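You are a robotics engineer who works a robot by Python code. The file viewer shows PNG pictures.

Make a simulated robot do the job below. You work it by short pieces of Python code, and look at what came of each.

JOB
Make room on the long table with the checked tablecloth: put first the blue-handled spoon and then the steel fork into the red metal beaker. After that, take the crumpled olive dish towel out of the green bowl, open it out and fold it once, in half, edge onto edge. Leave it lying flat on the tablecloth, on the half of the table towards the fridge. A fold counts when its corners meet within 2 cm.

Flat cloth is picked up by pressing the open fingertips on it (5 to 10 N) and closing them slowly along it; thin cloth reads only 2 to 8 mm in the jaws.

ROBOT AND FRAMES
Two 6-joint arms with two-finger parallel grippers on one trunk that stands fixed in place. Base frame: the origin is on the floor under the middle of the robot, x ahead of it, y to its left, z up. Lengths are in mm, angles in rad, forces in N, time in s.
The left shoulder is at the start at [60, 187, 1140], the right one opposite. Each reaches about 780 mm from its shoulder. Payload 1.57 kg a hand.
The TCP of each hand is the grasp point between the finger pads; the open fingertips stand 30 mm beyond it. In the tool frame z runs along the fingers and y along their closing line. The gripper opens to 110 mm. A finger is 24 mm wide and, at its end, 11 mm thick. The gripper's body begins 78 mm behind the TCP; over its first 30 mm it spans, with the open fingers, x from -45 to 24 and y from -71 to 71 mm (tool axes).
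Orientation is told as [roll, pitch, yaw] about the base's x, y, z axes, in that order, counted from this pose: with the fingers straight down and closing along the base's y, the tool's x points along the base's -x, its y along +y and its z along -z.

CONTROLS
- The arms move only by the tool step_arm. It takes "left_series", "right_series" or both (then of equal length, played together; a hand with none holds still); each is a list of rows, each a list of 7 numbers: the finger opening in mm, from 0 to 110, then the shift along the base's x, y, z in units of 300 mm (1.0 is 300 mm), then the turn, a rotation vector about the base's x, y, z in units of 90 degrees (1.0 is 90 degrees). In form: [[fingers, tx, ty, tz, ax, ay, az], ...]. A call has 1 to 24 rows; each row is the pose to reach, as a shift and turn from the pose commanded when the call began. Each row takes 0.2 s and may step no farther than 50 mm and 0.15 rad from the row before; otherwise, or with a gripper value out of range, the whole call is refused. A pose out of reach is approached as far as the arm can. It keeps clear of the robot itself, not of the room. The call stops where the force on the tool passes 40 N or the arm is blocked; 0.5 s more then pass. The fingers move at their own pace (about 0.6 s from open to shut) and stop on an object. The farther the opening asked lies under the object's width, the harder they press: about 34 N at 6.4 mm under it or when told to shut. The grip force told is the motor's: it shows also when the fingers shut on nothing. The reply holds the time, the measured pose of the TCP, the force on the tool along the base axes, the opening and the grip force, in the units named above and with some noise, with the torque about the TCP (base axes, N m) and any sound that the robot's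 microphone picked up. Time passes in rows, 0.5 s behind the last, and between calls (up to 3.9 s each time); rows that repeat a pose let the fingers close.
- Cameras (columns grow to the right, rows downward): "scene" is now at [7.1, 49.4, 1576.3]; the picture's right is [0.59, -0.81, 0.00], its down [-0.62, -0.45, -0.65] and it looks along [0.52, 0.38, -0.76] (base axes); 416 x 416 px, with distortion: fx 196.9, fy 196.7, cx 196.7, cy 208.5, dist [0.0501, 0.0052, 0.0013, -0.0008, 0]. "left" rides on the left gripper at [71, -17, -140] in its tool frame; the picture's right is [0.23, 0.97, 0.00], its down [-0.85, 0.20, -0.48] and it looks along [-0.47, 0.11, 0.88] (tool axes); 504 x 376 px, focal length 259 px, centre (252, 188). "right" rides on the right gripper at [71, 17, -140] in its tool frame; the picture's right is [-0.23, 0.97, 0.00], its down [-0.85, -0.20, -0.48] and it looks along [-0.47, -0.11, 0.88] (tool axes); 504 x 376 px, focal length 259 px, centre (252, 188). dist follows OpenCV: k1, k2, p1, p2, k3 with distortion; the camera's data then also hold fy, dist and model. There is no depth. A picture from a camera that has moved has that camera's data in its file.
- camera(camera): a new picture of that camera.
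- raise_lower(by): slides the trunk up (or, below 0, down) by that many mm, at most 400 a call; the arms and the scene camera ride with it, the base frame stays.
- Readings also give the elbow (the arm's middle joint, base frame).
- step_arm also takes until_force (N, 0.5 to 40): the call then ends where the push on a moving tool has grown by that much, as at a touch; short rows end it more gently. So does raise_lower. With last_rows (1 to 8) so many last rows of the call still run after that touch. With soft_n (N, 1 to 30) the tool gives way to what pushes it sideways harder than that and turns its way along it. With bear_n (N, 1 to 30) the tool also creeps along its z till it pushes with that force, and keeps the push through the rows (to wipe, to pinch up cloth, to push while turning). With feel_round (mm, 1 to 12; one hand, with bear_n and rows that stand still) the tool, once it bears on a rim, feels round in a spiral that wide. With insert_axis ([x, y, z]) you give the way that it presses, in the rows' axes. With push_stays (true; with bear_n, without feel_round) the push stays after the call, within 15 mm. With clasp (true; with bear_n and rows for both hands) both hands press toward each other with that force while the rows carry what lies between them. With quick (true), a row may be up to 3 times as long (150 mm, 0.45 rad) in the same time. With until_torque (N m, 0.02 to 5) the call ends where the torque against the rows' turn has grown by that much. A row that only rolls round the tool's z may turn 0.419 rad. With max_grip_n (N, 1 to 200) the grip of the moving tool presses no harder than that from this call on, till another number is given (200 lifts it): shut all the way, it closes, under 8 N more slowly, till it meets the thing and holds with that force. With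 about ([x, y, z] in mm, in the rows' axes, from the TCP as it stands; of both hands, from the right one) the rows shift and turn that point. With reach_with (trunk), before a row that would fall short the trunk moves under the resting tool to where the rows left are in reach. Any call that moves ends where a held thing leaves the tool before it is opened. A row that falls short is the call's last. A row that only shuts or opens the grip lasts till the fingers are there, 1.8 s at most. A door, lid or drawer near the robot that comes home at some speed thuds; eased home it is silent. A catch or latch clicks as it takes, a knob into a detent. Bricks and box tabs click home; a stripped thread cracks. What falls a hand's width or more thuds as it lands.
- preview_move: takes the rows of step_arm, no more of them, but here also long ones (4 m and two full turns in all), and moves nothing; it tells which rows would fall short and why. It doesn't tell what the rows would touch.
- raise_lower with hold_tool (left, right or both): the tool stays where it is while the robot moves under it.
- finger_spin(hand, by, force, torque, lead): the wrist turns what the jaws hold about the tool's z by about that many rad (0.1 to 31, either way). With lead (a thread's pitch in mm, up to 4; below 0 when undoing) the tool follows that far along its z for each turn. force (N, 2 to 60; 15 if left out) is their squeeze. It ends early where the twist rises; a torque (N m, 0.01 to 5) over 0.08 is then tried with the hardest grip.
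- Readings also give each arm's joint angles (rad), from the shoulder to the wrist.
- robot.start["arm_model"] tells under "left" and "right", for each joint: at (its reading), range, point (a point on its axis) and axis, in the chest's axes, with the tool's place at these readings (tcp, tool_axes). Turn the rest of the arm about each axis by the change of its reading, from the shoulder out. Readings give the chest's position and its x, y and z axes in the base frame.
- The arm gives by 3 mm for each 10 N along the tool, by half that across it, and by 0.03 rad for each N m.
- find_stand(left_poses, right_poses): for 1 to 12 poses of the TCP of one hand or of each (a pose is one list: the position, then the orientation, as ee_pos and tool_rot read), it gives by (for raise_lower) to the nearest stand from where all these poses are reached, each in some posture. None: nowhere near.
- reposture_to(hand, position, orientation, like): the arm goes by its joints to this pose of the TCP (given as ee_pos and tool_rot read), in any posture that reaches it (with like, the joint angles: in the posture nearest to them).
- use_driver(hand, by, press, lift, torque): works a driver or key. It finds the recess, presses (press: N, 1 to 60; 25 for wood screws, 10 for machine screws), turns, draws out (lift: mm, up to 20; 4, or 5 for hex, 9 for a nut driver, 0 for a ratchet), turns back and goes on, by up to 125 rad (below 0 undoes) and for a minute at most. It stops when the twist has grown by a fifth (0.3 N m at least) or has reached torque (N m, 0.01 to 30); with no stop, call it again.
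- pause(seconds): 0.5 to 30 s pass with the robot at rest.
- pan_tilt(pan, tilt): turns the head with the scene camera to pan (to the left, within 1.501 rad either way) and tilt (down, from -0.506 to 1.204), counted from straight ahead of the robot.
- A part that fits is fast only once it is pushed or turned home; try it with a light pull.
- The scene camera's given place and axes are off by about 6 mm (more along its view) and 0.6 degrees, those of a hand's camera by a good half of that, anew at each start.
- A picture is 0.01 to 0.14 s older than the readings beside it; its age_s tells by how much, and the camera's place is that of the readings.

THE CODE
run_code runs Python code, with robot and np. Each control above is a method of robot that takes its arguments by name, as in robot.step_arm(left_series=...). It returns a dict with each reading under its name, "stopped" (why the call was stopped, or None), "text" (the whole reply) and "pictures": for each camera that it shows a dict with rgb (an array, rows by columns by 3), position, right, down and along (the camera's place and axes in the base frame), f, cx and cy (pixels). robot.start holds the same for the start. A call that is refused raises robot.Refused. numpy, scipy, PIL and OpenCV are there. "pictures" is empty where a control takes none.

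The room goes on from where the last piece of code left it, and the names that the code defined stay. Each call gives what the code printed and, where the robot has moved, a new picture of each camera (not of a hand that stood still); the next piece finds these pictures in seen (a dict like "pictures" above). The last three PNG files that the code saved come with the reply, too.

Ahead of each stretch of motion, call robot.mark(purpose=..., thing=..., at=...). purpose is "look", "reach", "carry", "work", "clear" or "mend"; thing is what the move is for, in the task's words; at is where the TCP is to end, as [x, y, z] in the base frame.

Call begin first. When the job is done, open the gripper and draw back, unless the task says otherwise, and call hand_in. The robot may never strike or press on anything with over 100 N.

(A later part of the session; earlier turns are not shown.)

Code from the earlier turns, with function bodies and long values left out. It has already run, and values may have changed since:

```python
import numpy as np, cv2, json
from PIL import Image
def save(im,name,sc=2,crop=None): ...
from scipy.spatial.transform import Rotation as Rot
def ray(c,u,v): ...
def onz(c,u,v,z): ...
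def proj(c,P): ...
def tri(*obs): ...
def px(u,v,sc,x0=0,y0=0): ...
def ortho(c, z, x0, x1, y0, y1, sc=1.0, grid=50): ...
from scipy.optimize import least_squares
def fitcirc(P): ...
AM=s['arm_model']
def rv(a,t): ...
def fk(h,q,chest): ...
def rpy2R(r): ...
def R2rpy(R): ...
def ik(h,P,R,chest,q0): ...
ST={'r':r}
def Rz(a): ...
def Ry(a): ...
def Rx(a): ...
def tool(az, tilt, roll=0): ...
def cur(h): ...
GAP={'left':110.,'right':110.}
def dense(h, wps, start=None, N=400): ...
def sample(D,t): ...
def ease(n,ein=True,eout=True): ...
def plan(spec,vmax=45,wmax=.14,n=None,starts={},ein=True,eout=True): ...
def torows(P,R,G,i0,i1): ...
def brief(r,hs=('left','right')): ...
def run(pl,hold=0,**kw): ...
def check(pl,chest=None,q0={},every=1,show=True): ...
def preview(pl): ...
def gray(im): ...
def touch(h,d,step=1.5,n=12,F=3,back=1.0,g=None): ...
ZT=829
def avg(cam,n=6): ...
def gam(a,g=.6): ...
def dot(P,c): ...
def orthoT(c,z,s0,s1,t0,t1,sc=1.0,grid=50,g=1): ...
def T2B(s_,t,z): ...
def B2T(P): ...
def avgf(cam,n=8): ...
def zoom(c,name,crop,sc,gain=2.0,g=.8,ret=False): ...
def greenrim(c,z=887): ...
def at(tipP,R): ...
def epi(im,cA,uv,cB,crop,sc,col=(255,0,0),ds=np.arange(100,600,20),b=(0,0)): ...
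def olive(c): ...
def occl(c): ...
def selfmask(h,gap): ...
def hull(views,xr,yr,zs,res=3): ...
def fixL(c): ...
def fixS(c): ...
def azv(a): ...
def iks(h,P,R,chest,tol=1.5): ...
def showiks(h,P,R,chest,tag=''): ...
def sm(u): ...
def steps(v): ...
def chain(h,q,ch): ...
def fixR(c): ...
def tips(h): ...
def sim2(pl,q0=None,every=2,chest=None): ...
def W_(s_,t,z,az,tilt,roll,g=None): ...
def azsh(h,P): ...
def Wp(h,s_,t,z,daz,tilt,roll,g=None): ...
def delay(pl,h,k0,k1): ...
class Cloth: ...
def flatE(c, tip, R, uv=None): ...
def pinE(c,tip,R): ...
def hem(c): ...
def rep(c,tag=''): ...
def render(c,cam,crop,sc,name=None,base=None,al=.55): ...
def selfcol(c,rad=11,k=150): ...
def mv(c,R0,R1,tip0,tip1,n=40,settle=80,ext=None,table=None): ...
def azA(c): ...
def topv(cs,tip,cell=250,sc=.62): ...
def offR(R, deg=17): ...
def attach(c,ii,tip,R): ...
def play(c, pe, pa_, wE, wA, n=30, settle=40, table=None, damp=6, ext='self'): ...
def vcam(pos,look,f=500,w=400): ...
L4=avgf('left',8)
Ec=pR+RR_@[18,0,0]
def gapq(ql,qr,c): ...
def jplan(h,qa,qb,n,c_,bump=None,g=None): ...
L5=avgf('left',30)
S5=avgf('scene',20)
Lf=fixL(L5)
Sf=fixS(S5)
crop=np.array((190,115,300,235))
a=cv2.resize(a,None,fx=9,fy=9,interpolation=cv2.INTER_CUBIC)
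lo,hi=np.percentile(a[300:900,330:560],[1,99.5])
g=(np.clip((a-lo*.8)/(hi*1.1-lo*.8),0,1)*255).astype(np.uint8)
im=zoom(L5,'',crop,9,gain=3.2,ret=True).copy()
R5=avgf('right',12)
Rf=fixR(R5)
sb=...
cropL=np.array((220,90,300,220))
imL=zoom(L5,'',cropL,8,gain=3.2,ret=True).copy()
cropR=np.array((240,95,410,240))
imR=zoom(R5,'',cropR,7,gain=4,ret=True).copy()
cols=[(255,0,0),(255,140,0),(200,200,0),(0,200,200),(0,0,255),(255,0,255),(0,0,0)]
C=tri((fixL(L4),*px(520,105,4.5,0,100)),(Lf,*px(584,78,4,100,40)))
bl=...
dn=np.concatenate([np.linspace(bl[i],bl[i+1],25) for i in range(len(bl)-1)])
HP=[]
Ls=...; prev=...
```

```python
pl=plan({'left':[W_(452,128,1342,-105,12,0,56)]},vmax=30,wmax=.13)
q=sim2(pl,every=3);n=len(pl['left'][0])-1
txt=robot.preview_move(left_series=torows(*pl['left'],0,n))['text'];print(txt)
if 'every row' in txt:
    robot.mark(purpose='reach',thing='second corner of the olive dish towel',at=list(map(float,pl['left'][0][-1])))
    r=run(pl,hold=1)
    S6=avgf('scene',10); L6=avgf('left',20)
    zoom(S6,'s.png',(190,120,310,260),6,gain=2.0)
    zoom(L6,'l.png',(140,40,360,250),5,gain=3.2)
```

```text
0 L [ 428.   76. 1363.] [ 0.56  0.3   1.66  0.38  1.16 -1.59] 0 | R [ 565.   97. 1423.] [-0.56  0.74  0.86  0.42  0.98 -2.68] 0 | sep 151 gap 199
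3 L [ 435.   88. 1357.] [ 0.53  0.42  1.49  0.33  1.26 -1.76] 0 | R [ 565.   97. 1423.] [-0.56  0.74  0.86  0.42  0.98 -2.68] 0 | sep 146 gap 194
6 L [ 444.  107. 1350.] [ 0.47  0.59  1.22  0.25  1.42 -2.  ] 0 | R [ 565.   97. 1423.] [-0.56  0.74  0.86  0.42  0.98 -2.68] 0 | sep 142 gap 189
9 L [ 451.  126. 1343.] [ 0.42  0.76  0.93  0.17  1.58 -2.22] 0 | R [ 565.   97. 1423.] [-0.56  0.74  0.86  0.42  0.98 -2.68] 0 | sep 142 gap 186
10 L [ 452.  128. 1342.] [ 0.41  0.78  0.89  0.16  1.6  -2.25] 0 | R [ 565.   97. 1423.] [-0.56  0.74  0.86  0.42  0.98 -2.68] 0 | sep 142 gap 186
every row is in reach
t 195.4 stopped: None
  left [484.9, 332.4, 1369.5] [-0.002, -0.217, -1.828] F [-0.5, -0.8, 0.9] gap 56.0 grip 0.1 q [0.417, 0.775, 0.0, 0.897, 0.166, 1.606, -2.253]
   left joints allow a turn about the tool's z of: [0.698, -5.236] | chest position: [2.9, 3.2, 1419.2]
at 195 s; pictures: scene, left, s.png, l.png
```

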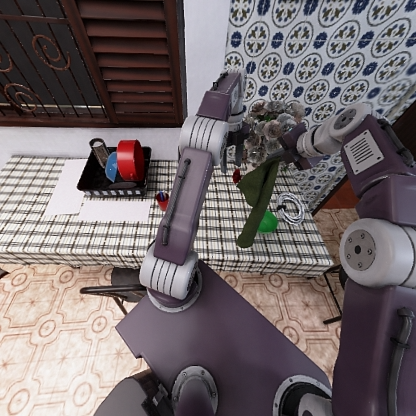

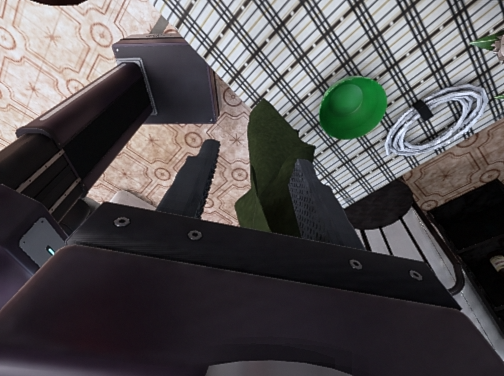

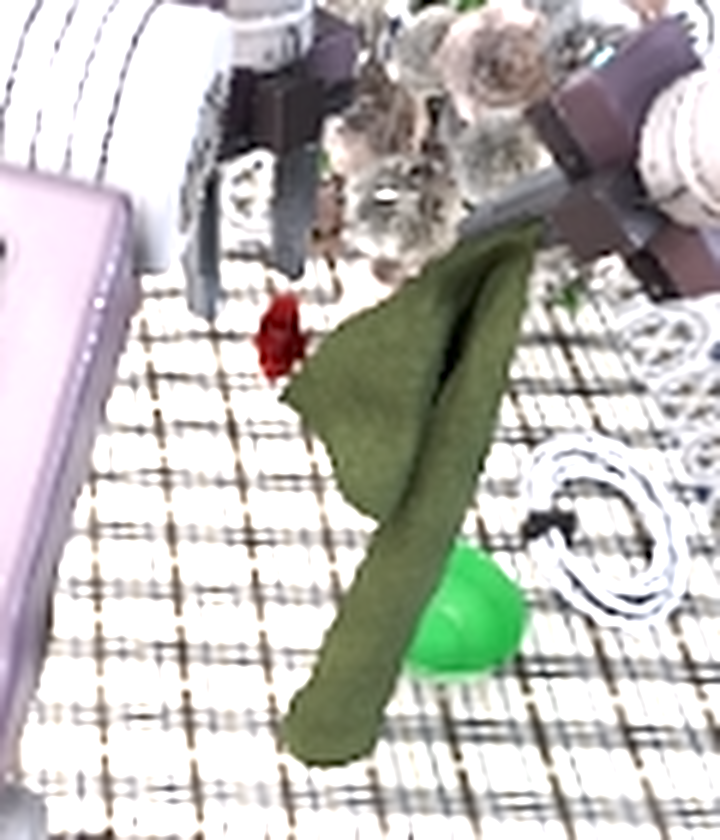

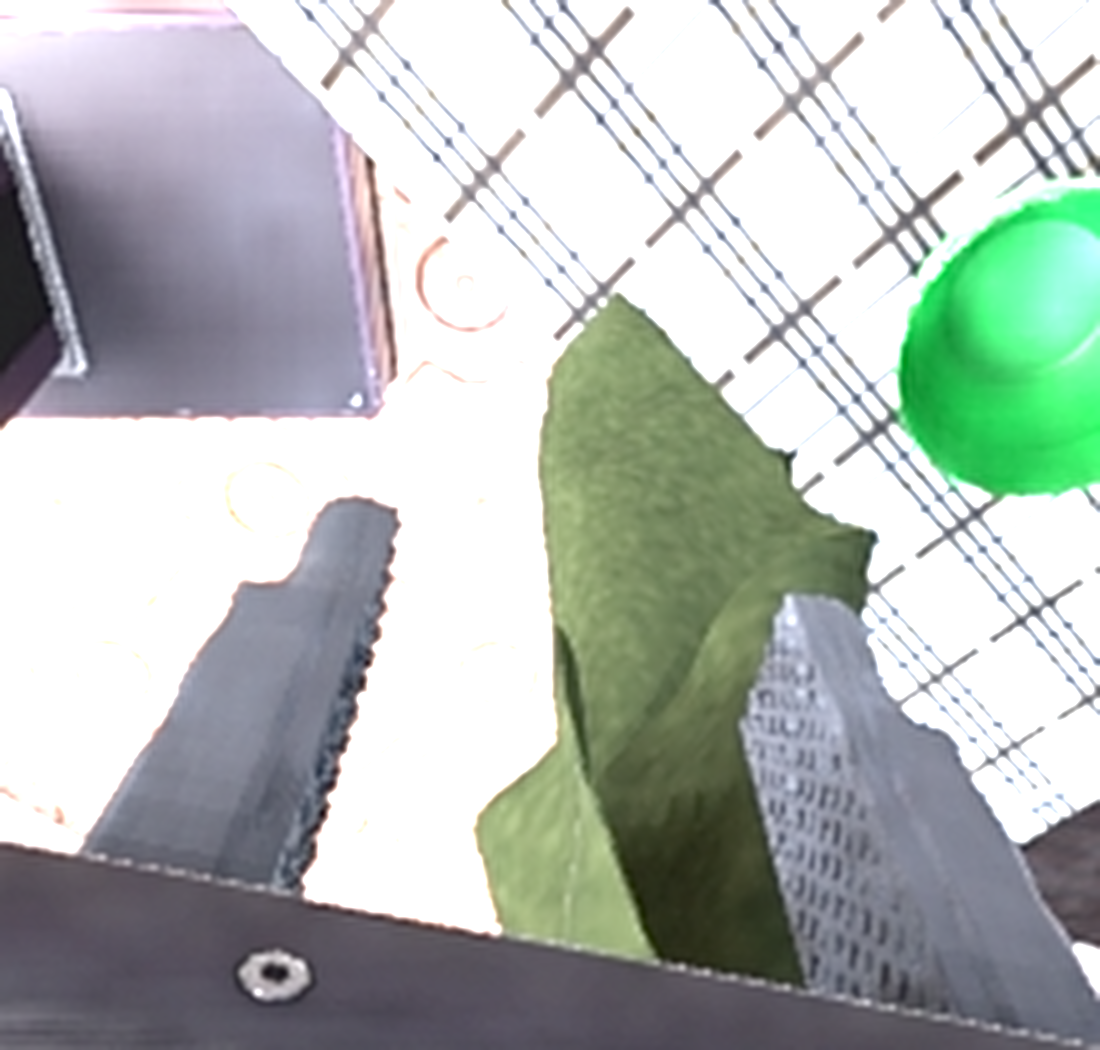

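```python
L6=avgf('left',30);Lg=fixL(L6)
crop=np.array((228,120,325,245));im=zoom(L6,'',crop,9,gain=4.2,g=1.1,ret=True).copy()
Image.fromarray(im).save('l.png')
for P,(u,v) in zip(HP[1:],sb[3:]):
    p=(proj(Lg,P)[0]-crop[:2]+.5)*9;cv2.circle(im,tuple(p.astype(int)),5,(255,0,0),-1);cv2.putText(im,str(u),tuple(p.astype(int)+[5,0]),0,.6,(255,0,0),2)
epi(im,Sf,px(105,413,9,225,140),Lg,crop,9,(0,0,255),ds=np.arange(700,860,10))
epi(im,Lf,px(415,470,8,220,90),Lg,crop,9,(255,0,255),ds=np.arange(220,460,10))
Image.fromarray(im).save('l2.png')
```

```text
at 195 s; pictures: l.png, l2.png
```

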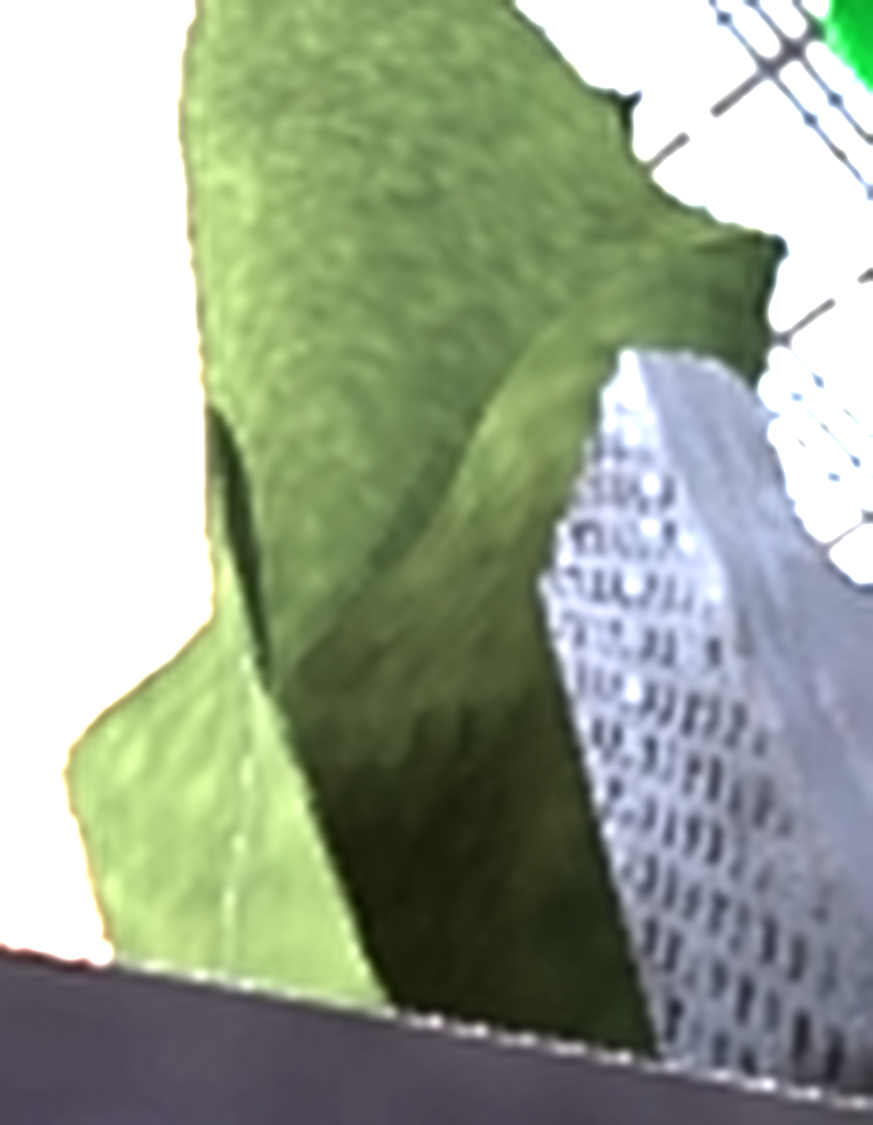

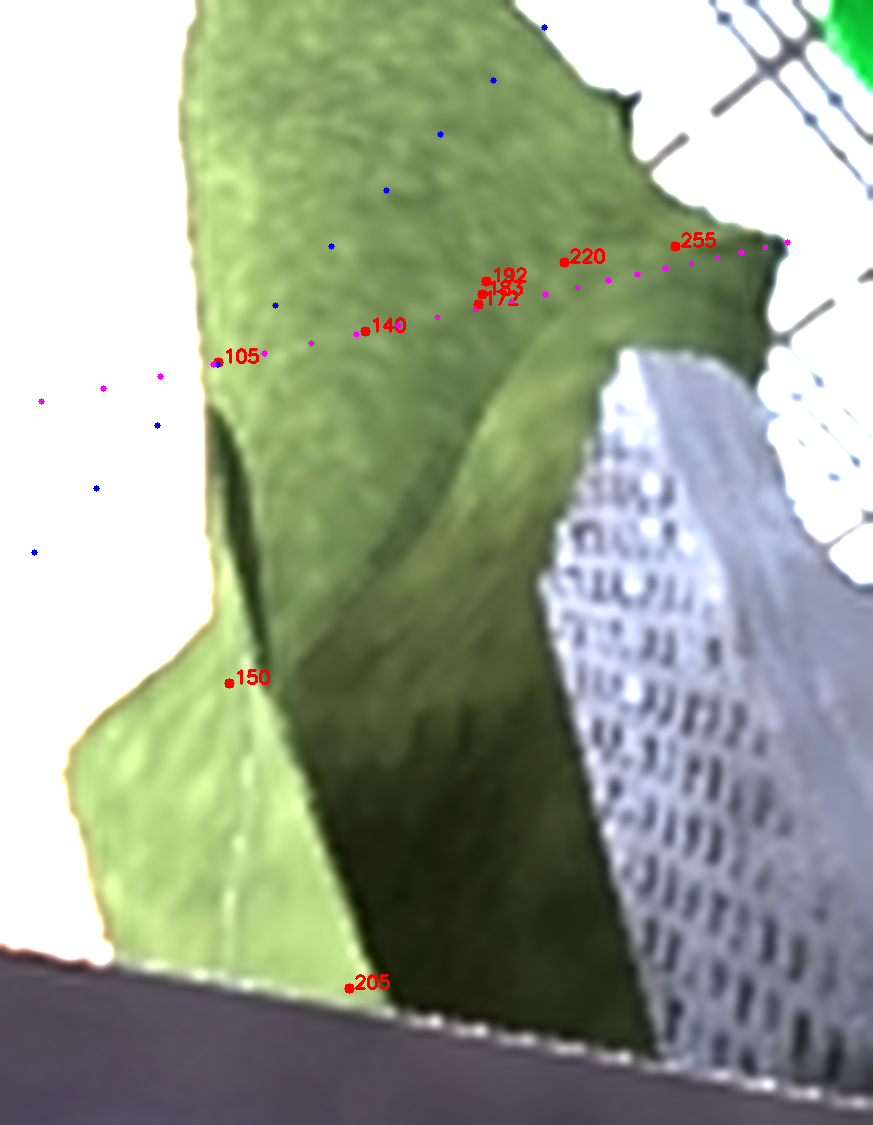

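```python
p5=lambda u,v:px(u,v,9,190,115);p6=lambda u,v:px(u,v,9,228,120)
for obs in [((Lf,*p5(690,318)),(Lg,*p6(212,402))),((Sf,*px(105,413,9,225,140)),(Lg,*p6(212,402))),((Lf,*p5(690,318)),(Lg,*p6(212,402)),(Sf,*px(105,413,9,225,140)))]:
    D_=tri(*obs);print(D_,B2T(D_[0]))
Dp=tri((Lf,*p5(690,318)),(Lg,*p6(212,402)))[0]
def curve(cA,ptsA,cB,polyB):
    dn=np.concatenate([np.linspace(polyB[i],polyB[i+1],25) for i in range(len(polyB)-1)]);out=[]
    for a in ptsA:
        c=[tri((cA,*a),(cB,*b)) for b in dn];i=int(np.argmin([k[1][0] for k in c]));out.append(c[i][0]);print('  ',B2T(c[i][0]).round(),c[i][1],(c[i][0]-Dp).round())
    return np.array(out)
print('short hem');H1=curve(Lg,[p6(*a) for a in[(222,520),(250,620),(285,720),(335,860),(385,995)]],Lf,[p5(*a) for a in[(690,318),(672,400),(655,500),(645,600),(645,720),(632,850),(608,1010)]])
print('long hem (scene)');H2=curve(Sf,[px(*a,9,225,140) for a in[(125,432),(140,447),(160,468),(172,482),(183,515)]],Lg,[p6(*a) for a in[(212,402),(238,440),(258,540),(275,690),(370,560),(440,440),(540,320),(680,255),(780,240)]])
pL,RL,_=cur('left');print('in tool',((Dp-pL)@RL).round(),((H1-pL)@RL).round(),((H2-pL)@RL).round())
```

```text
(array([ 475.9,  282.1, 1279.5]), [0.2, 0.2]) [ 480.8431   93.1009 1279.5   ]
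(array([ 475.3,  285.8, 1282.8]), [1.2, 1.2]) [ 477.6262   95.0247 1282.8   ]
(array([ 474.6,  284.9, 1283. ]), [1.5, 1.6, 1.5]) [ 477.8639   93.9096 1283.    ]
short hem
   [ 485.   92. 1295.] [0.0, 0.0] [ 2. -4. 16.]
   [ 490.   92. 1307.] [0.1, 0.1] [ 5. -8. 28.]
   [ 495.   93. 1319.] [0.1, 0.1] [  9. -11.  39.]
   [ 502.   95. 1335.] [0.1, 0.1] [ 15. -15.  55.]
   [ 509.   95. 1348.] [0.0, 0.0] [ 20. -20.  68.]
long hem (scene)
   [ 486.   90. 1276.] [0.0, 0.0] [ 1. -6. -4.]
   [ 493.   86. 1271.] [0.1, 0.1] [  2. -13.  -8.]
   [ 502.   79. 1266.] [0.0, 0.0] [  3. -25. -14.]
   [ 507.   75. 1262.] [0.0, 0.0] [  3. -32. -17.]
   [ 514.   68. 1249.] [0.0, 0.0] [  2. -41. -31.]
in tool [-30.   4.  99.] [[-37.   7.  84.]
 [-43.  11.  73.]
 [-47.  16.  62.]
 [-53.  22.  47.]
 [-59.  28.  36.]] [[-34.   7. 104.]
 [-41.  10. 110.]
 [-50.  13. 117.]
 [-56.  15. 122.]
 [-62.  17. 137.]]
at 195 s; pictures: none, as the robot has not moved
```

```python
un=lambda v:np.array(v,float)/np.linalg.norm(v)
h1=un(H1[2]-Dp);h2=un(H2[2]-Dp);nD=un(np.cross(h1,h2));b=un(h1+h2);z0=un(h2-h1)
zt=un(z0*np.cos(.14)+b*np.sin(.14));yt=nD*np.sign(nD@RL[:,1]);xt=np.cross(yt,zt);RD=np.c_[xt,yt,zt];print(RD.round(2),b@xt)
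PD=Dp-13*xt-7*zt
pl=plan({'left':[(PD-38*zt+4*xt,RD,50),(PD,RD,40)]},vmax=25,wmax=.13)
q=sim2(pl,every=2);n=len(pl['left'][0])-1
for P_,R_,g_ in zip(*pl['left']): print(((Dp-P_)@R_).round(),((H1[2]-P_)@R_).round(),((H2[2]-P_)@R_).round(),round(g_))
txt=robot.preview_move(left_series=torows(*pl['left'],0,n))['text'];print(txt)
if 'every row' in txt:
    robot.mark(purpose='reach',thing='second corner of the olive dish towel',at=list(map(float,PD)))
    r=run(pl,hold=1)
    S7=avgf('scene',10); L7=avgf('left',12)
    zoom(S7,'s.png',(200,120,300,220),8,gain=2.0)
    crop=np.array((170,100,340,250));im=zoom(L7,'',crop,6,gain=3.6,ret=True).copy();pL,RL,_=cur('left')
    for P in (Dp,):
        cv2.circle(im,tuple(((proj(fixL(L7),P)[0]-crop[:2]+.5)*6).astype(int)),5,(255,0,0),1)
    Image.fromarray(im).save('l.png')
```

```text
[[-0.26  0.96 -0.04]
 [ 0.83  0.2  -0.51]
 [-0.49 -0.17 -0.86]] -0.9902159962126372
0 L [ 452.  127. 1340.] [ 0.42  0.78  0.9   0.17  1.6  -2.25] 0 | R [ 565.   97. 1423.] [-0.56  0.74  0.86  0.42  0.98 -2.69] 0 | sep 143 gap 186
2 L [ 454.  124. 1338.] [ 0.44  0.82  0.84  0.22  1.66 -2.17] 0 | R [ 565.   97. 1423.] [-0.56  0.74  0.86  0.42  0.98 -2.69] 0 | sep 142 gap 191
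4 L [ 464.  112. 1324.] [ 0.48  0.86  0.87  0.33  1.66 -2.02] 0 | R [ 565.   97. 1423.] [-0.56  0.74  0.86  0.42  0.98 -2.69] 0 | sep 142 gap 195
6 L [ 482.   96. 1298.] [ 0.5   0.87  1.02  0.44  1.57 -1.9 ] 0 | R [ 565.   97. 1423.] [-0.56  0.74  0.86  0.42  0.98 -2.69] 0 | sep 150 gap 199
8 L [ 500.   80. 1266.] [ 0.46  0.86  1.18  0.46  1.42 -1.92] 0 | R [ 565.   97. 1423.] [-0.56  0.74  0.86  0.42  0.98 -2.69] 0 | sep 170 gap 196
[-30.   4.  99.] [-47.  16.  62.] [-50.  13. 117.] 56
[-28.   4.  99.] [-46.  15.  63.] [-48.  12. 118.] 56
[-23.   2.  98.] [-43.  12.  63.] [-42.   9. 117.] 55
[-14.   0.  92.] [-38.   8.  58.] [-33.   6. 112.] 54
[-5. -1. 81.] [-32.   5.  48.] [-23.   3. 103.] 52
[ 3. -1. 65.] [-26.   2.  35.] [-14.   1.  88.] 51
[ 9. -0. 46.] [-22.   0.  18.] [-6.  0. 70.] 50
[11.  0. 23.] [-20.   0.  -6.] [-3.  0. 47.] 44
[13.  0.  7.] [-18.   0. -21.] [-2.  0. 31.] 40
every row is in reach
t 197.6 stopped: None
  left [479.7, 276.0, 1292.3] [-0.193, -0.507, -1.273] F [0.8, 0.2, 0.5] gap 40.0 grip 0.1 q [0.459, 0.846, 0.0, 1.187, 0.463, 1.422, -1.923]
   left joints allow a turn about the tool's z of: [1.047, -4.887] | chest position: [2.6, 3.2, 1419.2]
at 198 s; pictures: scene, left, s.png, l.png
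```

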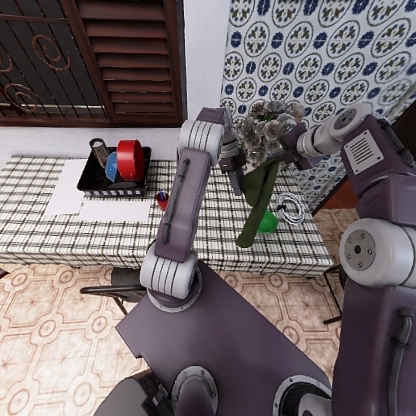

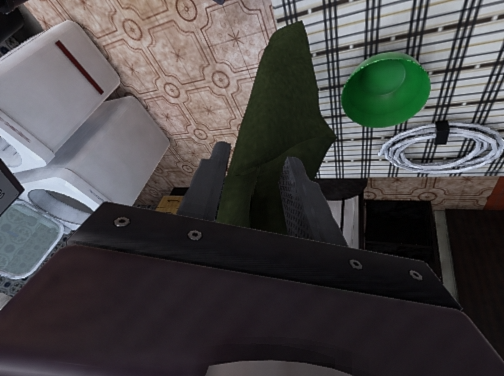

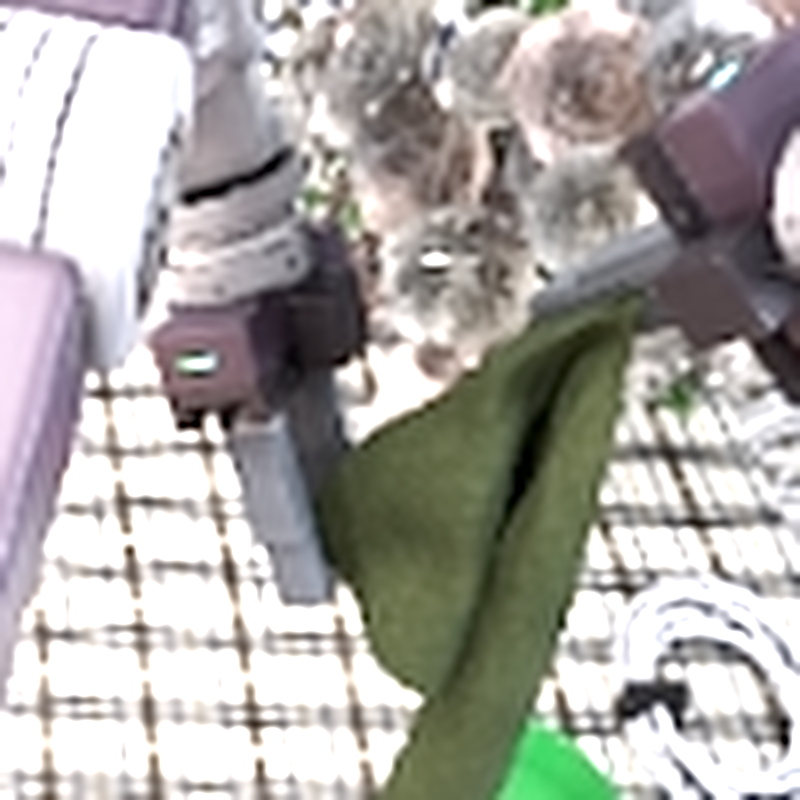

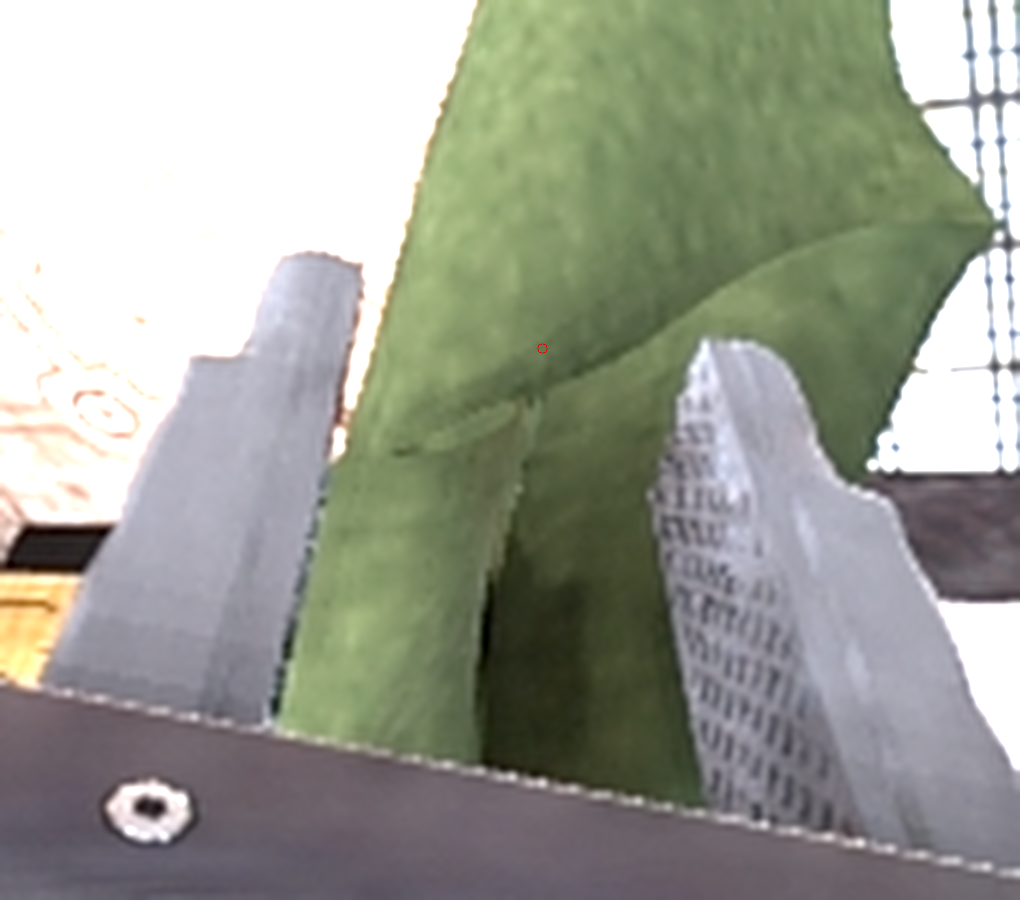

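```python
L7=avgf('left',30);Lh=fixL(L7);crop=np.array((215,140,295,215))
a=L7['f32'][crop[1]:crop[3],crop[0]:crop[2],1];a=cv2.resize(a,None,fx=13,fy=13,interpolation=cv2.INTER_CUBIC)
lo,hi=np.percentile(a[200:700,250:750],[1,99.5]);g=(np.clip((a-lo*.9)/(hi*1.05-lo*.9),0,1)*255).astype(np.uint8);im=np.dstack([g]*3).copy()
epi(im,Lg,p6(212,402),Lh,crop,13,(255,0,0),ds=np.arange(240,320,5))
epi(im,Lf,p5(690,318),Lh,crop,13,(0,0,255),ds=np.arange(240,320,5))
epi(im,Sf,px(105,413,9,225,140),Lh,crop,13,(0,200,0),ds=np.arange(750,810,5))
Image.fromarray(im).save('l.png')
u7=px(535,398,6,170,100)
for o in [(Lg,*p6(212,402)),(Lf,*p5(690,318)),(Sf,*px(105,413,9,225,140))]:
    t_=tri(o,(Lh,*u7));print(t_,((t_[0]-pL)@RL).round())
```

```text
(array([ 476.2,  289.7, 1291. ]), [1.0, 1.0]) [13. -0. -6.]
(array([ 475.4,  282.8, 1284.3]), [2.2, 2.2]) [11. -1.  4.]
(array([ 474.5,  284.9, 1286.1]), [2.5, 2.5]) [12. -2.  1.]
at 198 s; pictures: l.png
```

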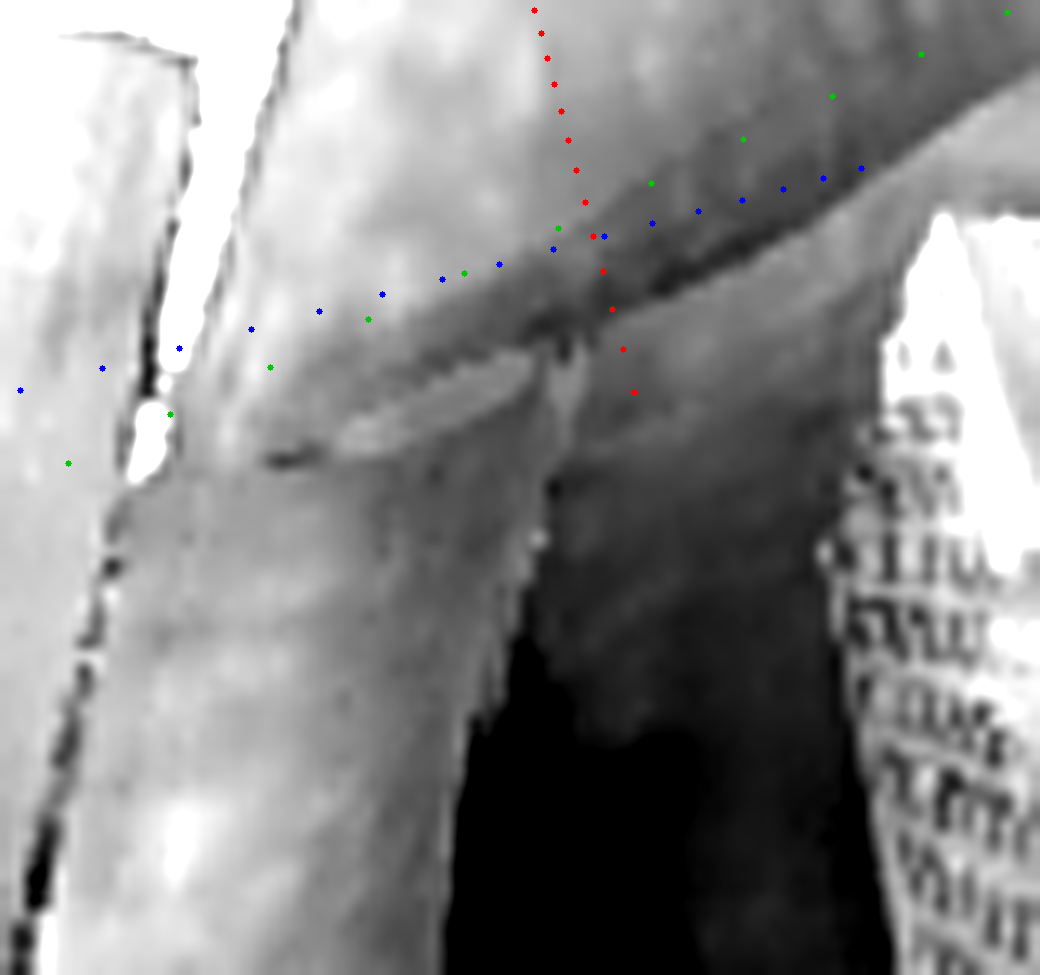

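```python
P2=pL-3*RL[:,0]-4*RL[:,1]
d=(P2-pL)/300
robot.mark(purpose='reach',thing='second corner of the olive dish towel',at=list(map(float,P2)))
rows=[[30,*map(float,d*.7),0,0,0],[16,*map(float,d),0,0,0],[0,*map(float,d),0,0,0],[0,*map(float,d),0,0,0]]
r=robot.step_arm(left_series=rows);ST['r']=r;GAP['left']=0;brief(r)
S8=avgf('scene',10); L8=avgf('left',12)
zoom(S8,'s.png',(200,120,300,220),8,gain=2.0);zoom(L8,'l.png',(190,110,320,240),8,gain=3.6)
```

```text
t 199.4 stopped: None
  left [477.2, 271.2, 1294.2] [-0.193, -0.51, -1.271] F [0.4, -0.5, 0.3] gap 1.8 grip 34.3 q [0.454, 0.831, 0.0, 1.208, 0.464, 1.415, -1.923]
  right [525.1, 203.1, 1443.4] [-0.639, 0.252, 3.024] F [0.3, 0.4, -0.7] gap 1.9 grip 33.8 q [-0.559, 0.742, 0.0, 0.86, 0.422, 0.983, -2.686]
   left joints allow a turn about the tool's z of: [1.047, -4.887] | chest position: [2.6, 3.2, 1419.2]
at 199 s; pictures: scene, left, s.png, l.png
```

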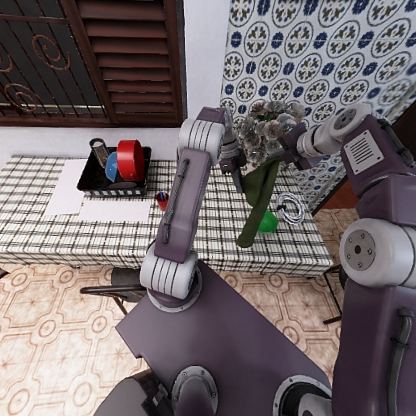

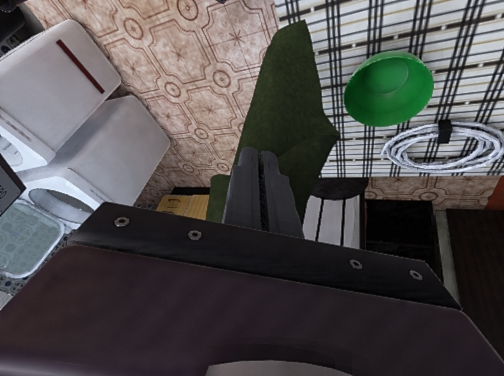

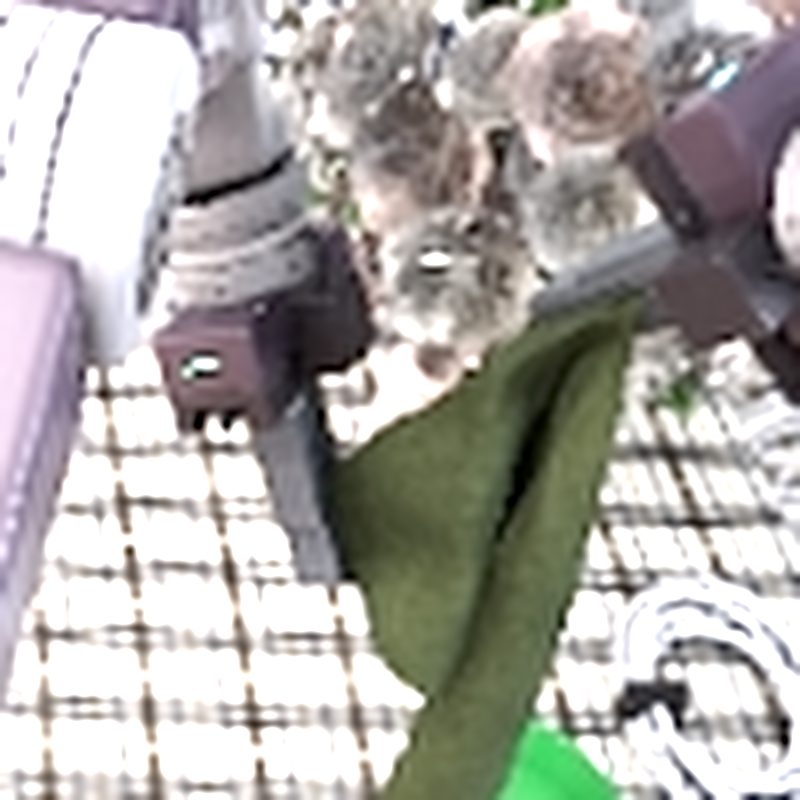

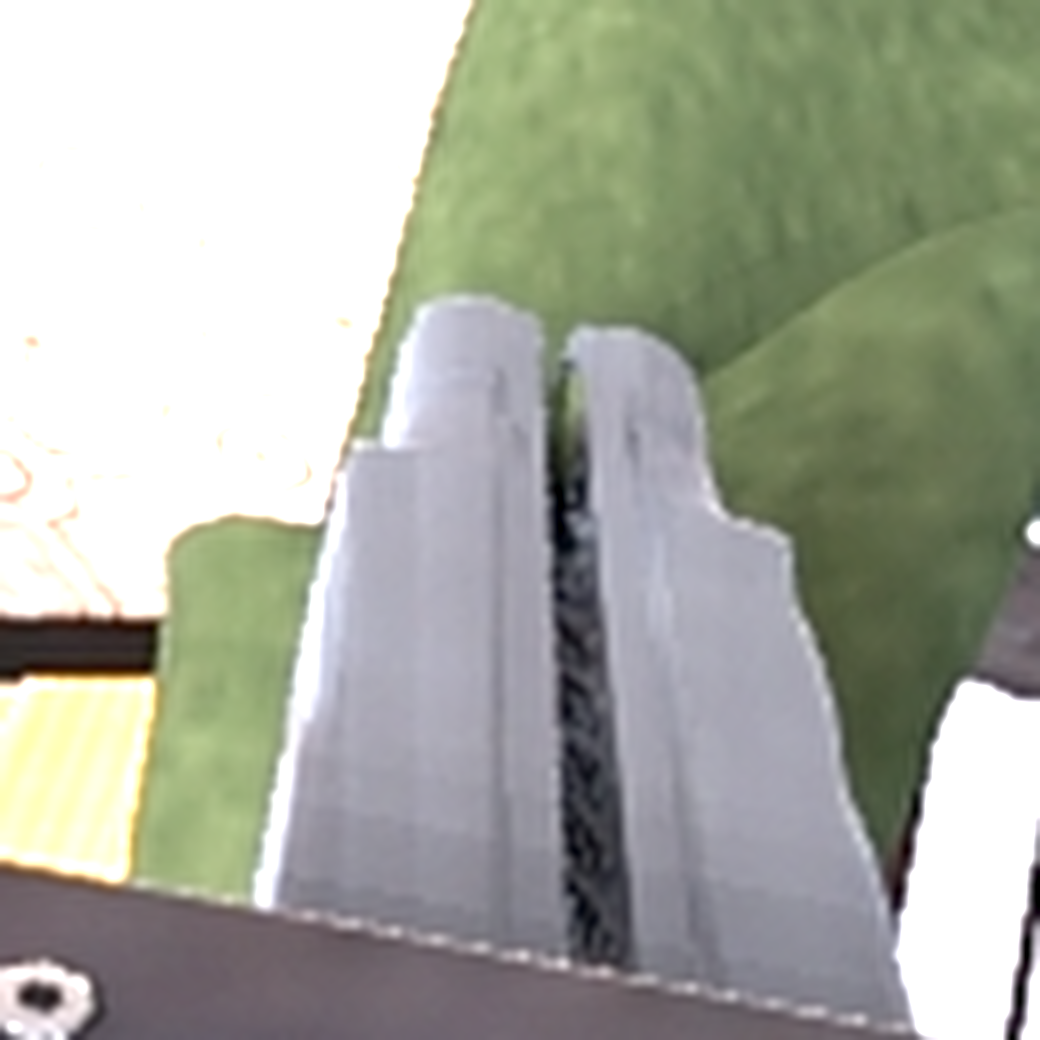

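```python
pL,RL,_=cur('left');pR,RR_,_=cur('right')
cT={'right':np.array([18.,0,0]),'left':np.array([12.,0,8])}
print('short hem in right tool',((H1[-1]-(pR+RR_@cT['right']))@RR_).round(),'in left',((H1[[2,4]]-(pL+RL@cT['left']))@RL).round(), np.linalg.norm(pR+RR_@cT['right']-pL-RL@cT['left']))
sT={'right':un([-1,0,1]),'left':un([-.74,0,-.67])};lT={'right':un([-1,0,-1]),'left':un([-.67,0,.74])}
IDX=[0,1,3,4,5,6]
def fkb(h,Q,chest):
    # batch fk: Q (n,6)
    m=AM[h];n=len(Q);R=np.tile(np.eye(3),(n,1,1));t=np.zeros((n,3));pts=[]
    for k,i in enumerate(IDX):
        p=np.array(m['point'][i]);a=np.array(m['axis'][i]);pts.append(R@p+t)
        Ri=Rot.from_rotvec(np.outer(Q[:,k]-m['at'][i],a)).as_matrix();t=t+np.einsum('nij,nj->ni',R,p-Ri@p);R=R@Ri
    return R@np.array(m['tcp'])+t+chest,R@np.array(m['tool_axes']).T,np.stack(pts,1)+chest
ch=np.array(ST['r']['chest position'],float);qL0=np.array(ST['r']['left_joint angles']);qR0=np.array(ST['r']['right_joint angles'])
for h,q in(('left',qL0),('right',qR0)):
    a=fkb(h,q[IDX][None],ch);b_=fk(h,q,ch);print(np.abs(a[0][0]-b_[0]).max(),np.abs(a[1][0]-b_[1]).max(),a[0][0]-cur(h)[0])
```

```text
short hem in right tool [-77.   6. 100.] in left [[-26.   4. -29.]
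 [-50.   7. -50.]] 195.39989187849167
0.00237805505094002 8.997159377244213e-06 [-0.42132082  1.31278322  1.79605038]
0.0027886627146926912 8.152116171833423e-06 [-0.04654023 -0.7711487   1.78982783]
at 199 s; pictures: none, as the robot has not moved
```

```python
LO={h:np.array([AM[h]['range'][i][0] for i in IDX])+[.05,.05,.42,.1,.08,.1] for h in AM};HI={h:np.array([AM[h]['range'][i][1] for i in IDX])-[.05,.05,.1,.1,.08,.1] for h in AM}
def hullp(h,g=4):
    sg=-1 if h=='left' else 1
    return np.array([[x,y,-78] for x in(-45,24) for y in(-71,71)]+[[x,y,30] for x in(-12,12) for y in(-g/2-11,g/2+11)]+[[x,y+17*sg,z] for x in(95,) for y in(-25,25) for z in(-125,-160)],float)
def chainb(F):
    p,R,pts=F;K=[pts[:,1],pts[:,2],pts[:,3],pts[:,4],p-85*R[:,:,2]];u=np.linspace(0,1,6)[None,:,None]
    return np.concatenate([K[i][:,None]*(1-u)+K[i+1][:,None]*u for i in range(4)],1)
def solve(keys,Q0,Qfix=None,gapmin=170,nfev=60):
    # keys: list of dict(E,D,zc,lR,lL,wp,ws,wl)
    K=len(keys);A=lambda k:np.array([x[k] for x in keys],float);E,D,zc=A('E'),A('D'),A('zc');m=(D-E)/np.linalg.norm(D-E,axis=1)[:,None]
    cs=np.c_[np.full(K,ch[0]),np.full(K,ch[1]),zc]
    def parts(x):
        Q={'left':x[:K*6].reshape(K,6),'right':x[K*6:].reshape(K,6)};out={};C={}
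        for h,T,mm,l in(('left',D,-m,A('lL')),('right',E,m,A('lR'))):
            p,R,pts=fkb(h,Q[h],np.zeros(3));p=p+cs;pts=pts+cs[:,None];C[h]=chainb((p,R,pts))
            out[h+'p']=(p+R@cT[h]-T)*A('wp')[:,None];out[h+'s']=(R@sT[h]-mm)*A('ws')[:,None];out[h+'l']=(R@lT[h]-l)*A('wl')[:,None]
            hz=(p[:,None]+np.einsum('nij,kj->nki',R,hullp(h)))[:,:,2];out[h+'t']=np.maximum(0,ZT+9-hz)*3
            Qs=Q[h] if Qfix is None else np.vstack([Qfix[h],Q[h]]);out[h+'m']=np.diff(Qs,axis=0)*5
            out[h+'c']=np.maximum(0,230-(pts[:,4,0]))*.5
        g=np.linalg.norm(C['left'][:,:,None]-C['right'][:,None],axis=3).reshape(K,-1).min(1);out['g']=np.maximum(0,gapmin-g)*1.5
        return out,Q,g
    f=lambda x:np.concatenate([v.ravel() for v in parts(x)[0].values()])
    lo=np.r_[np.tile(LO['left'],K),np.tile(LO['right'],K)];hi=np.r_[np.tile(HI['left'],K),np.tile(HI['right'],K)]
    o=least_squares(f,np.clip(np.r_[Q0['left'].ravel(),Q0['right'].ravel()],lo+1e-3,hi-1e-3),bounds=(lo,hi),max_nfev=nfev)
    out,Q,g=parts(o.x);return Q,g,out,o.cost
def show(keys,Q,g):
    for k,ky in enumerate(keys):
        s='%-5s'%ky['n'];m=un(ky['D']-ky['E'])
        for h,mm,l,T in(('left',-m,ky['lL'],ky['D']),('right',m,ky['lR'],ky['E'])):
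            p,R,_=fkb(h,Q[h][k][None],np.array([ch[0],ch[1],ky['zc']]));R=R[0];an=lambda a,b:np.degrees(np.arccos(np.clip(a@b,-1,1)))
            s+=' | az%4.0f ti%3.0f s%3.0f l%3.0f e%2.0f '%(np.degrees(np.arctan2(R[1,2],R[0,2])),an(R[:,2],np.array([0,0,-1])),an(R@sT[h],mm),an(R@lT[h],l),np.linalg.norm(p[0]+R@cT[h]-T))+' '.join('%5.2f'%v for v in Q[h][k])
        print(s,'g%.0f'%g[k])
UP=np.array([0,0,1.])
def layout(phi,sg,Ef,zc,Lx=545,Ly=208):
    d=azv(phi);m=azv(phi+90*sg);Ef=T2B(*Ef,ZT);H=Lx/2
    def K(n,a,z,el_l,el_r,ws,wl,wp=2):
        E=Ef-a*d+z*UP;ex=lambda e:-d*np.cos(np.radians(e))+UP*np.sin(np.radians(e))
        return dict(n=n,E=E,D=E+Ly*m,zc=zc,lL=ex(el_l),lR=ex(el_r),wp=wp,ws=ws,wl=wl)
    return [K('start',0,Lx+10,-70,-30,30,12),K('q1',H*.5,Lx-H*.5-10,-60,-30,25,10),K('mid',H,H+10,-60,-30,25,10),K('q3',H*.55,H*.72,-40,-10,30,15),K('end',0,30,-10,10,60,50)]
print(azv(40),ZT)
for nm,args,ql,qr in [('non-mirr -50',(-50,1,(540,20),1250),[.2,.9,1.3,-.5,.9,-2.2],[-.9,.9,1.3,-.5,.6,-1.]),('non-mirr -35',(-35,1,(560,85),1250),[.2,.9,1.3,-.5,.9,-2.2],[-.9,.9,1.3,-.5,.6,-1.])]:
    ks=layout(*args);Q,g,out,cost=solve(ks,{'left':np.tile(ql,(5,1)),'right':np.tile(qr,(5,1))});print(nm,'cost %.0f'%cost);show(ks,Q,g)
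for nm,args in [('mirr 130',(130,-1,(270,20),1280)),('mirr 115',(115,-1,(277,88),1250))]:
    ks=layout(*args);Q,g,out,cost=solve(ks,{'left':np.tile([.8,.9,1.2,1.5,1.,-.6],(5,1)),'right':np.array([[-1.1,.6,1.2,-2.4,-.6,-2.3],[-.9,.6,1.6,-2.4,-.5,-2.3],[-.6,.7,1.6,-2.2,-.4,-2.4],[-.9,1,1.5,-2.2,-.2,-2.4],[-1.2,1.6,.8,-2.3,.35,-2.4]])});print(nm,'cost %.0f'%cost);show(ks,Q,g)
```

```text
[0.76604444 0.64278761 0.        ] 829
non-mirr -50 cost 4629
start | az   1 ti 47 s 10 l 49 e 0  0.32  0.38  1.16  0.30  0.83 -2.84 | az  37 ti 58 s 19 l 99 e 0 -0.84  0.23  1.45 -0.35  0.48 -0.06 g169
q1    | az  47 ti 29 s 13 l 27 e 0  0.36  0.45  1.46 -0.32  0.79 -2.69 | az  67 ti 49 s  4 l144 e 0 -0.90  0.50  1.55  0.64  0.33 -0.21 g169
mid   | az  56 ti 29 s 14 l 24 e 0  0.66  0.56  1.78 -0.46  0.35 -2.78 | az  93 ti 50 s 17 l157 e 0 -1.02  0.93  1.27  1.26  0.47 -0.48 g169
q3    | az  33 ti 29 s 17 l 46 e 1  0.47  0.78  1.78 -0.56  0.09 -2.58 | az  65 ti 37 s 15 l110 e 2 -0.97  0.94  1.46  0.76  0.15 -0.53 g166
end   | az  59 ti 33 s 31 l 44 e 8  0.04  1.47  0.98 -0.98  0.58 -2.38 | az  52 ti 38 s 27 l 65 e 3 -0.71  1.34  1.42 -0.41 -0.31 -0.11 g163
non-mirr -35 cost 3201
start | az  21 ti 50 s  3 l 52 e 0  0.29  0.51  0.98 -0.09  0.79 -2.25 | az  42 ti 70 s 25 l 74 e 0 -0.74  0.37  1.46 -0.04  0.09 -0.92 g169
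q1    | az  55 ti 32 s 10 l 29 e 0  0.39  0.51  1.39 -0.41  0.80 -2.41 | az  64 ti 50 s  8 l123 e 0 -0.87  0.56  1.45  0.59  0.33 -0.67 g170
mid   | az  68 ti 29 s 14 l 24 e 0  0.66  0.55  1.80 -0.65  0.42 -2.39 | az  90 ti 45 s 10 l146 e 0 -1.01  0.87  1.31  1.01  0.46 -0.66 g169
q3    | az  53 ti 27 s 18 l 44 e 0  0.46  0.84  1.61 -0.69  0.33 -2.24 | az  61 ti 39 s 12 l 95 e 0 -0.94  0.98  1.40  0.69  0.12 -0.88 g169
end   | az  59 ti 38 s 31 l 52 e10  0.13  1.60  0.73 -0.98  0.60 -2.25 | az  26 ti 65 s 10 l 28 e 3 -0.89  1.66  1.07  0.57 -0.77 -1.34 g164
mirr 130 cost 3591
start | az  13 ti 54 s  5 l 10 e 0  1.01  0.19  1.63  0.92  0.79  2.51 | az  80 ti 66 s  9 l 56 e 0 -1.07  0.49  1.33 -2.15 -0.36 -2.90 g175
q1    | az   5 ti 52 s  2 l  6 e 0  0.66  0.40  1.97  1.66  0.45  1.92 | az  61 ti 47 s 12 l 87 e 0 -0.94  0.53  1.62 -2.65 -0.20 -2.90 g172
mid   | az  -4 ti 54 s  6 l 14 e 0  0.37  0.79  1.86  2.40  0.54  1.40 | az  41 ti 41 s 24 l 96 e 0 -0.74  0.71  1.75 -2.76  0.03 -2.90 g176
q3    | az  -1 ti 62 s  7 l  6 e 0  0.71  1.09  1.91  2.35  0.98  1.02 | az  49 ti 43 s 14 l 78 e 0 -0.99  0.98  1.64 -2.76  0.24 -2.86 g170
end   | az -31 ti 45 s 58 l 10 e 2  1.07  1.81  0.45  0.89  1.12 -2.90 | az  63 ti 47 s 19 l 39 e 6 -1.21  1.67  0.84 -2.76  0.20 -2.42 g161
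mirr 115 cost 2520
start | az  -2 ti 56 s  6 l 13 e 0  0.92  0.50  1.08  0.89  1.06  2.61 | az  77 ti 76 s 13 l 39 e 0 -1.01  0.67  1.07 -1.83 -0.34 -2.90 g169
q1    | az -10 ti 54 s  1 l  7 e 0  0.64  0.52  1.65  1.29  0.65  2.21 | az  58 ti 55 s 10 l 73 e 0 -0.92  0.54  1.58 -2.36 -0.10 -2.90 g183
mid   | az -14 ti 52 s  4 l  9 e 0  0.32  0.76  1.71  1.92  0.46  1.71 | az  40 ti 46 s 10 l 96 e 0 -0.76  0.62  1.84 -2.75  0.13 -2.89 g175
q3    | az  -9 ti 59 s  6 l 12 e 0  0.62  1.03  1.74  2.14  0.79  1.16 | az  46 ti 54 s 13 l 62 e 0 -1.00  0.98  1.66 -2.76  0.45 -2.50 g171
end   | az -24 ti 38 s 52 l 14 e 3  0.87  1.72  0.45  0.83  0.94 -2.90 | az  60 ti 62 s 12 l 22 e 3 -1.16  1.88  0.45 -2.76  0.29 -2.18 g198
at 199 s; pictures: none, as the robot has not moved
```

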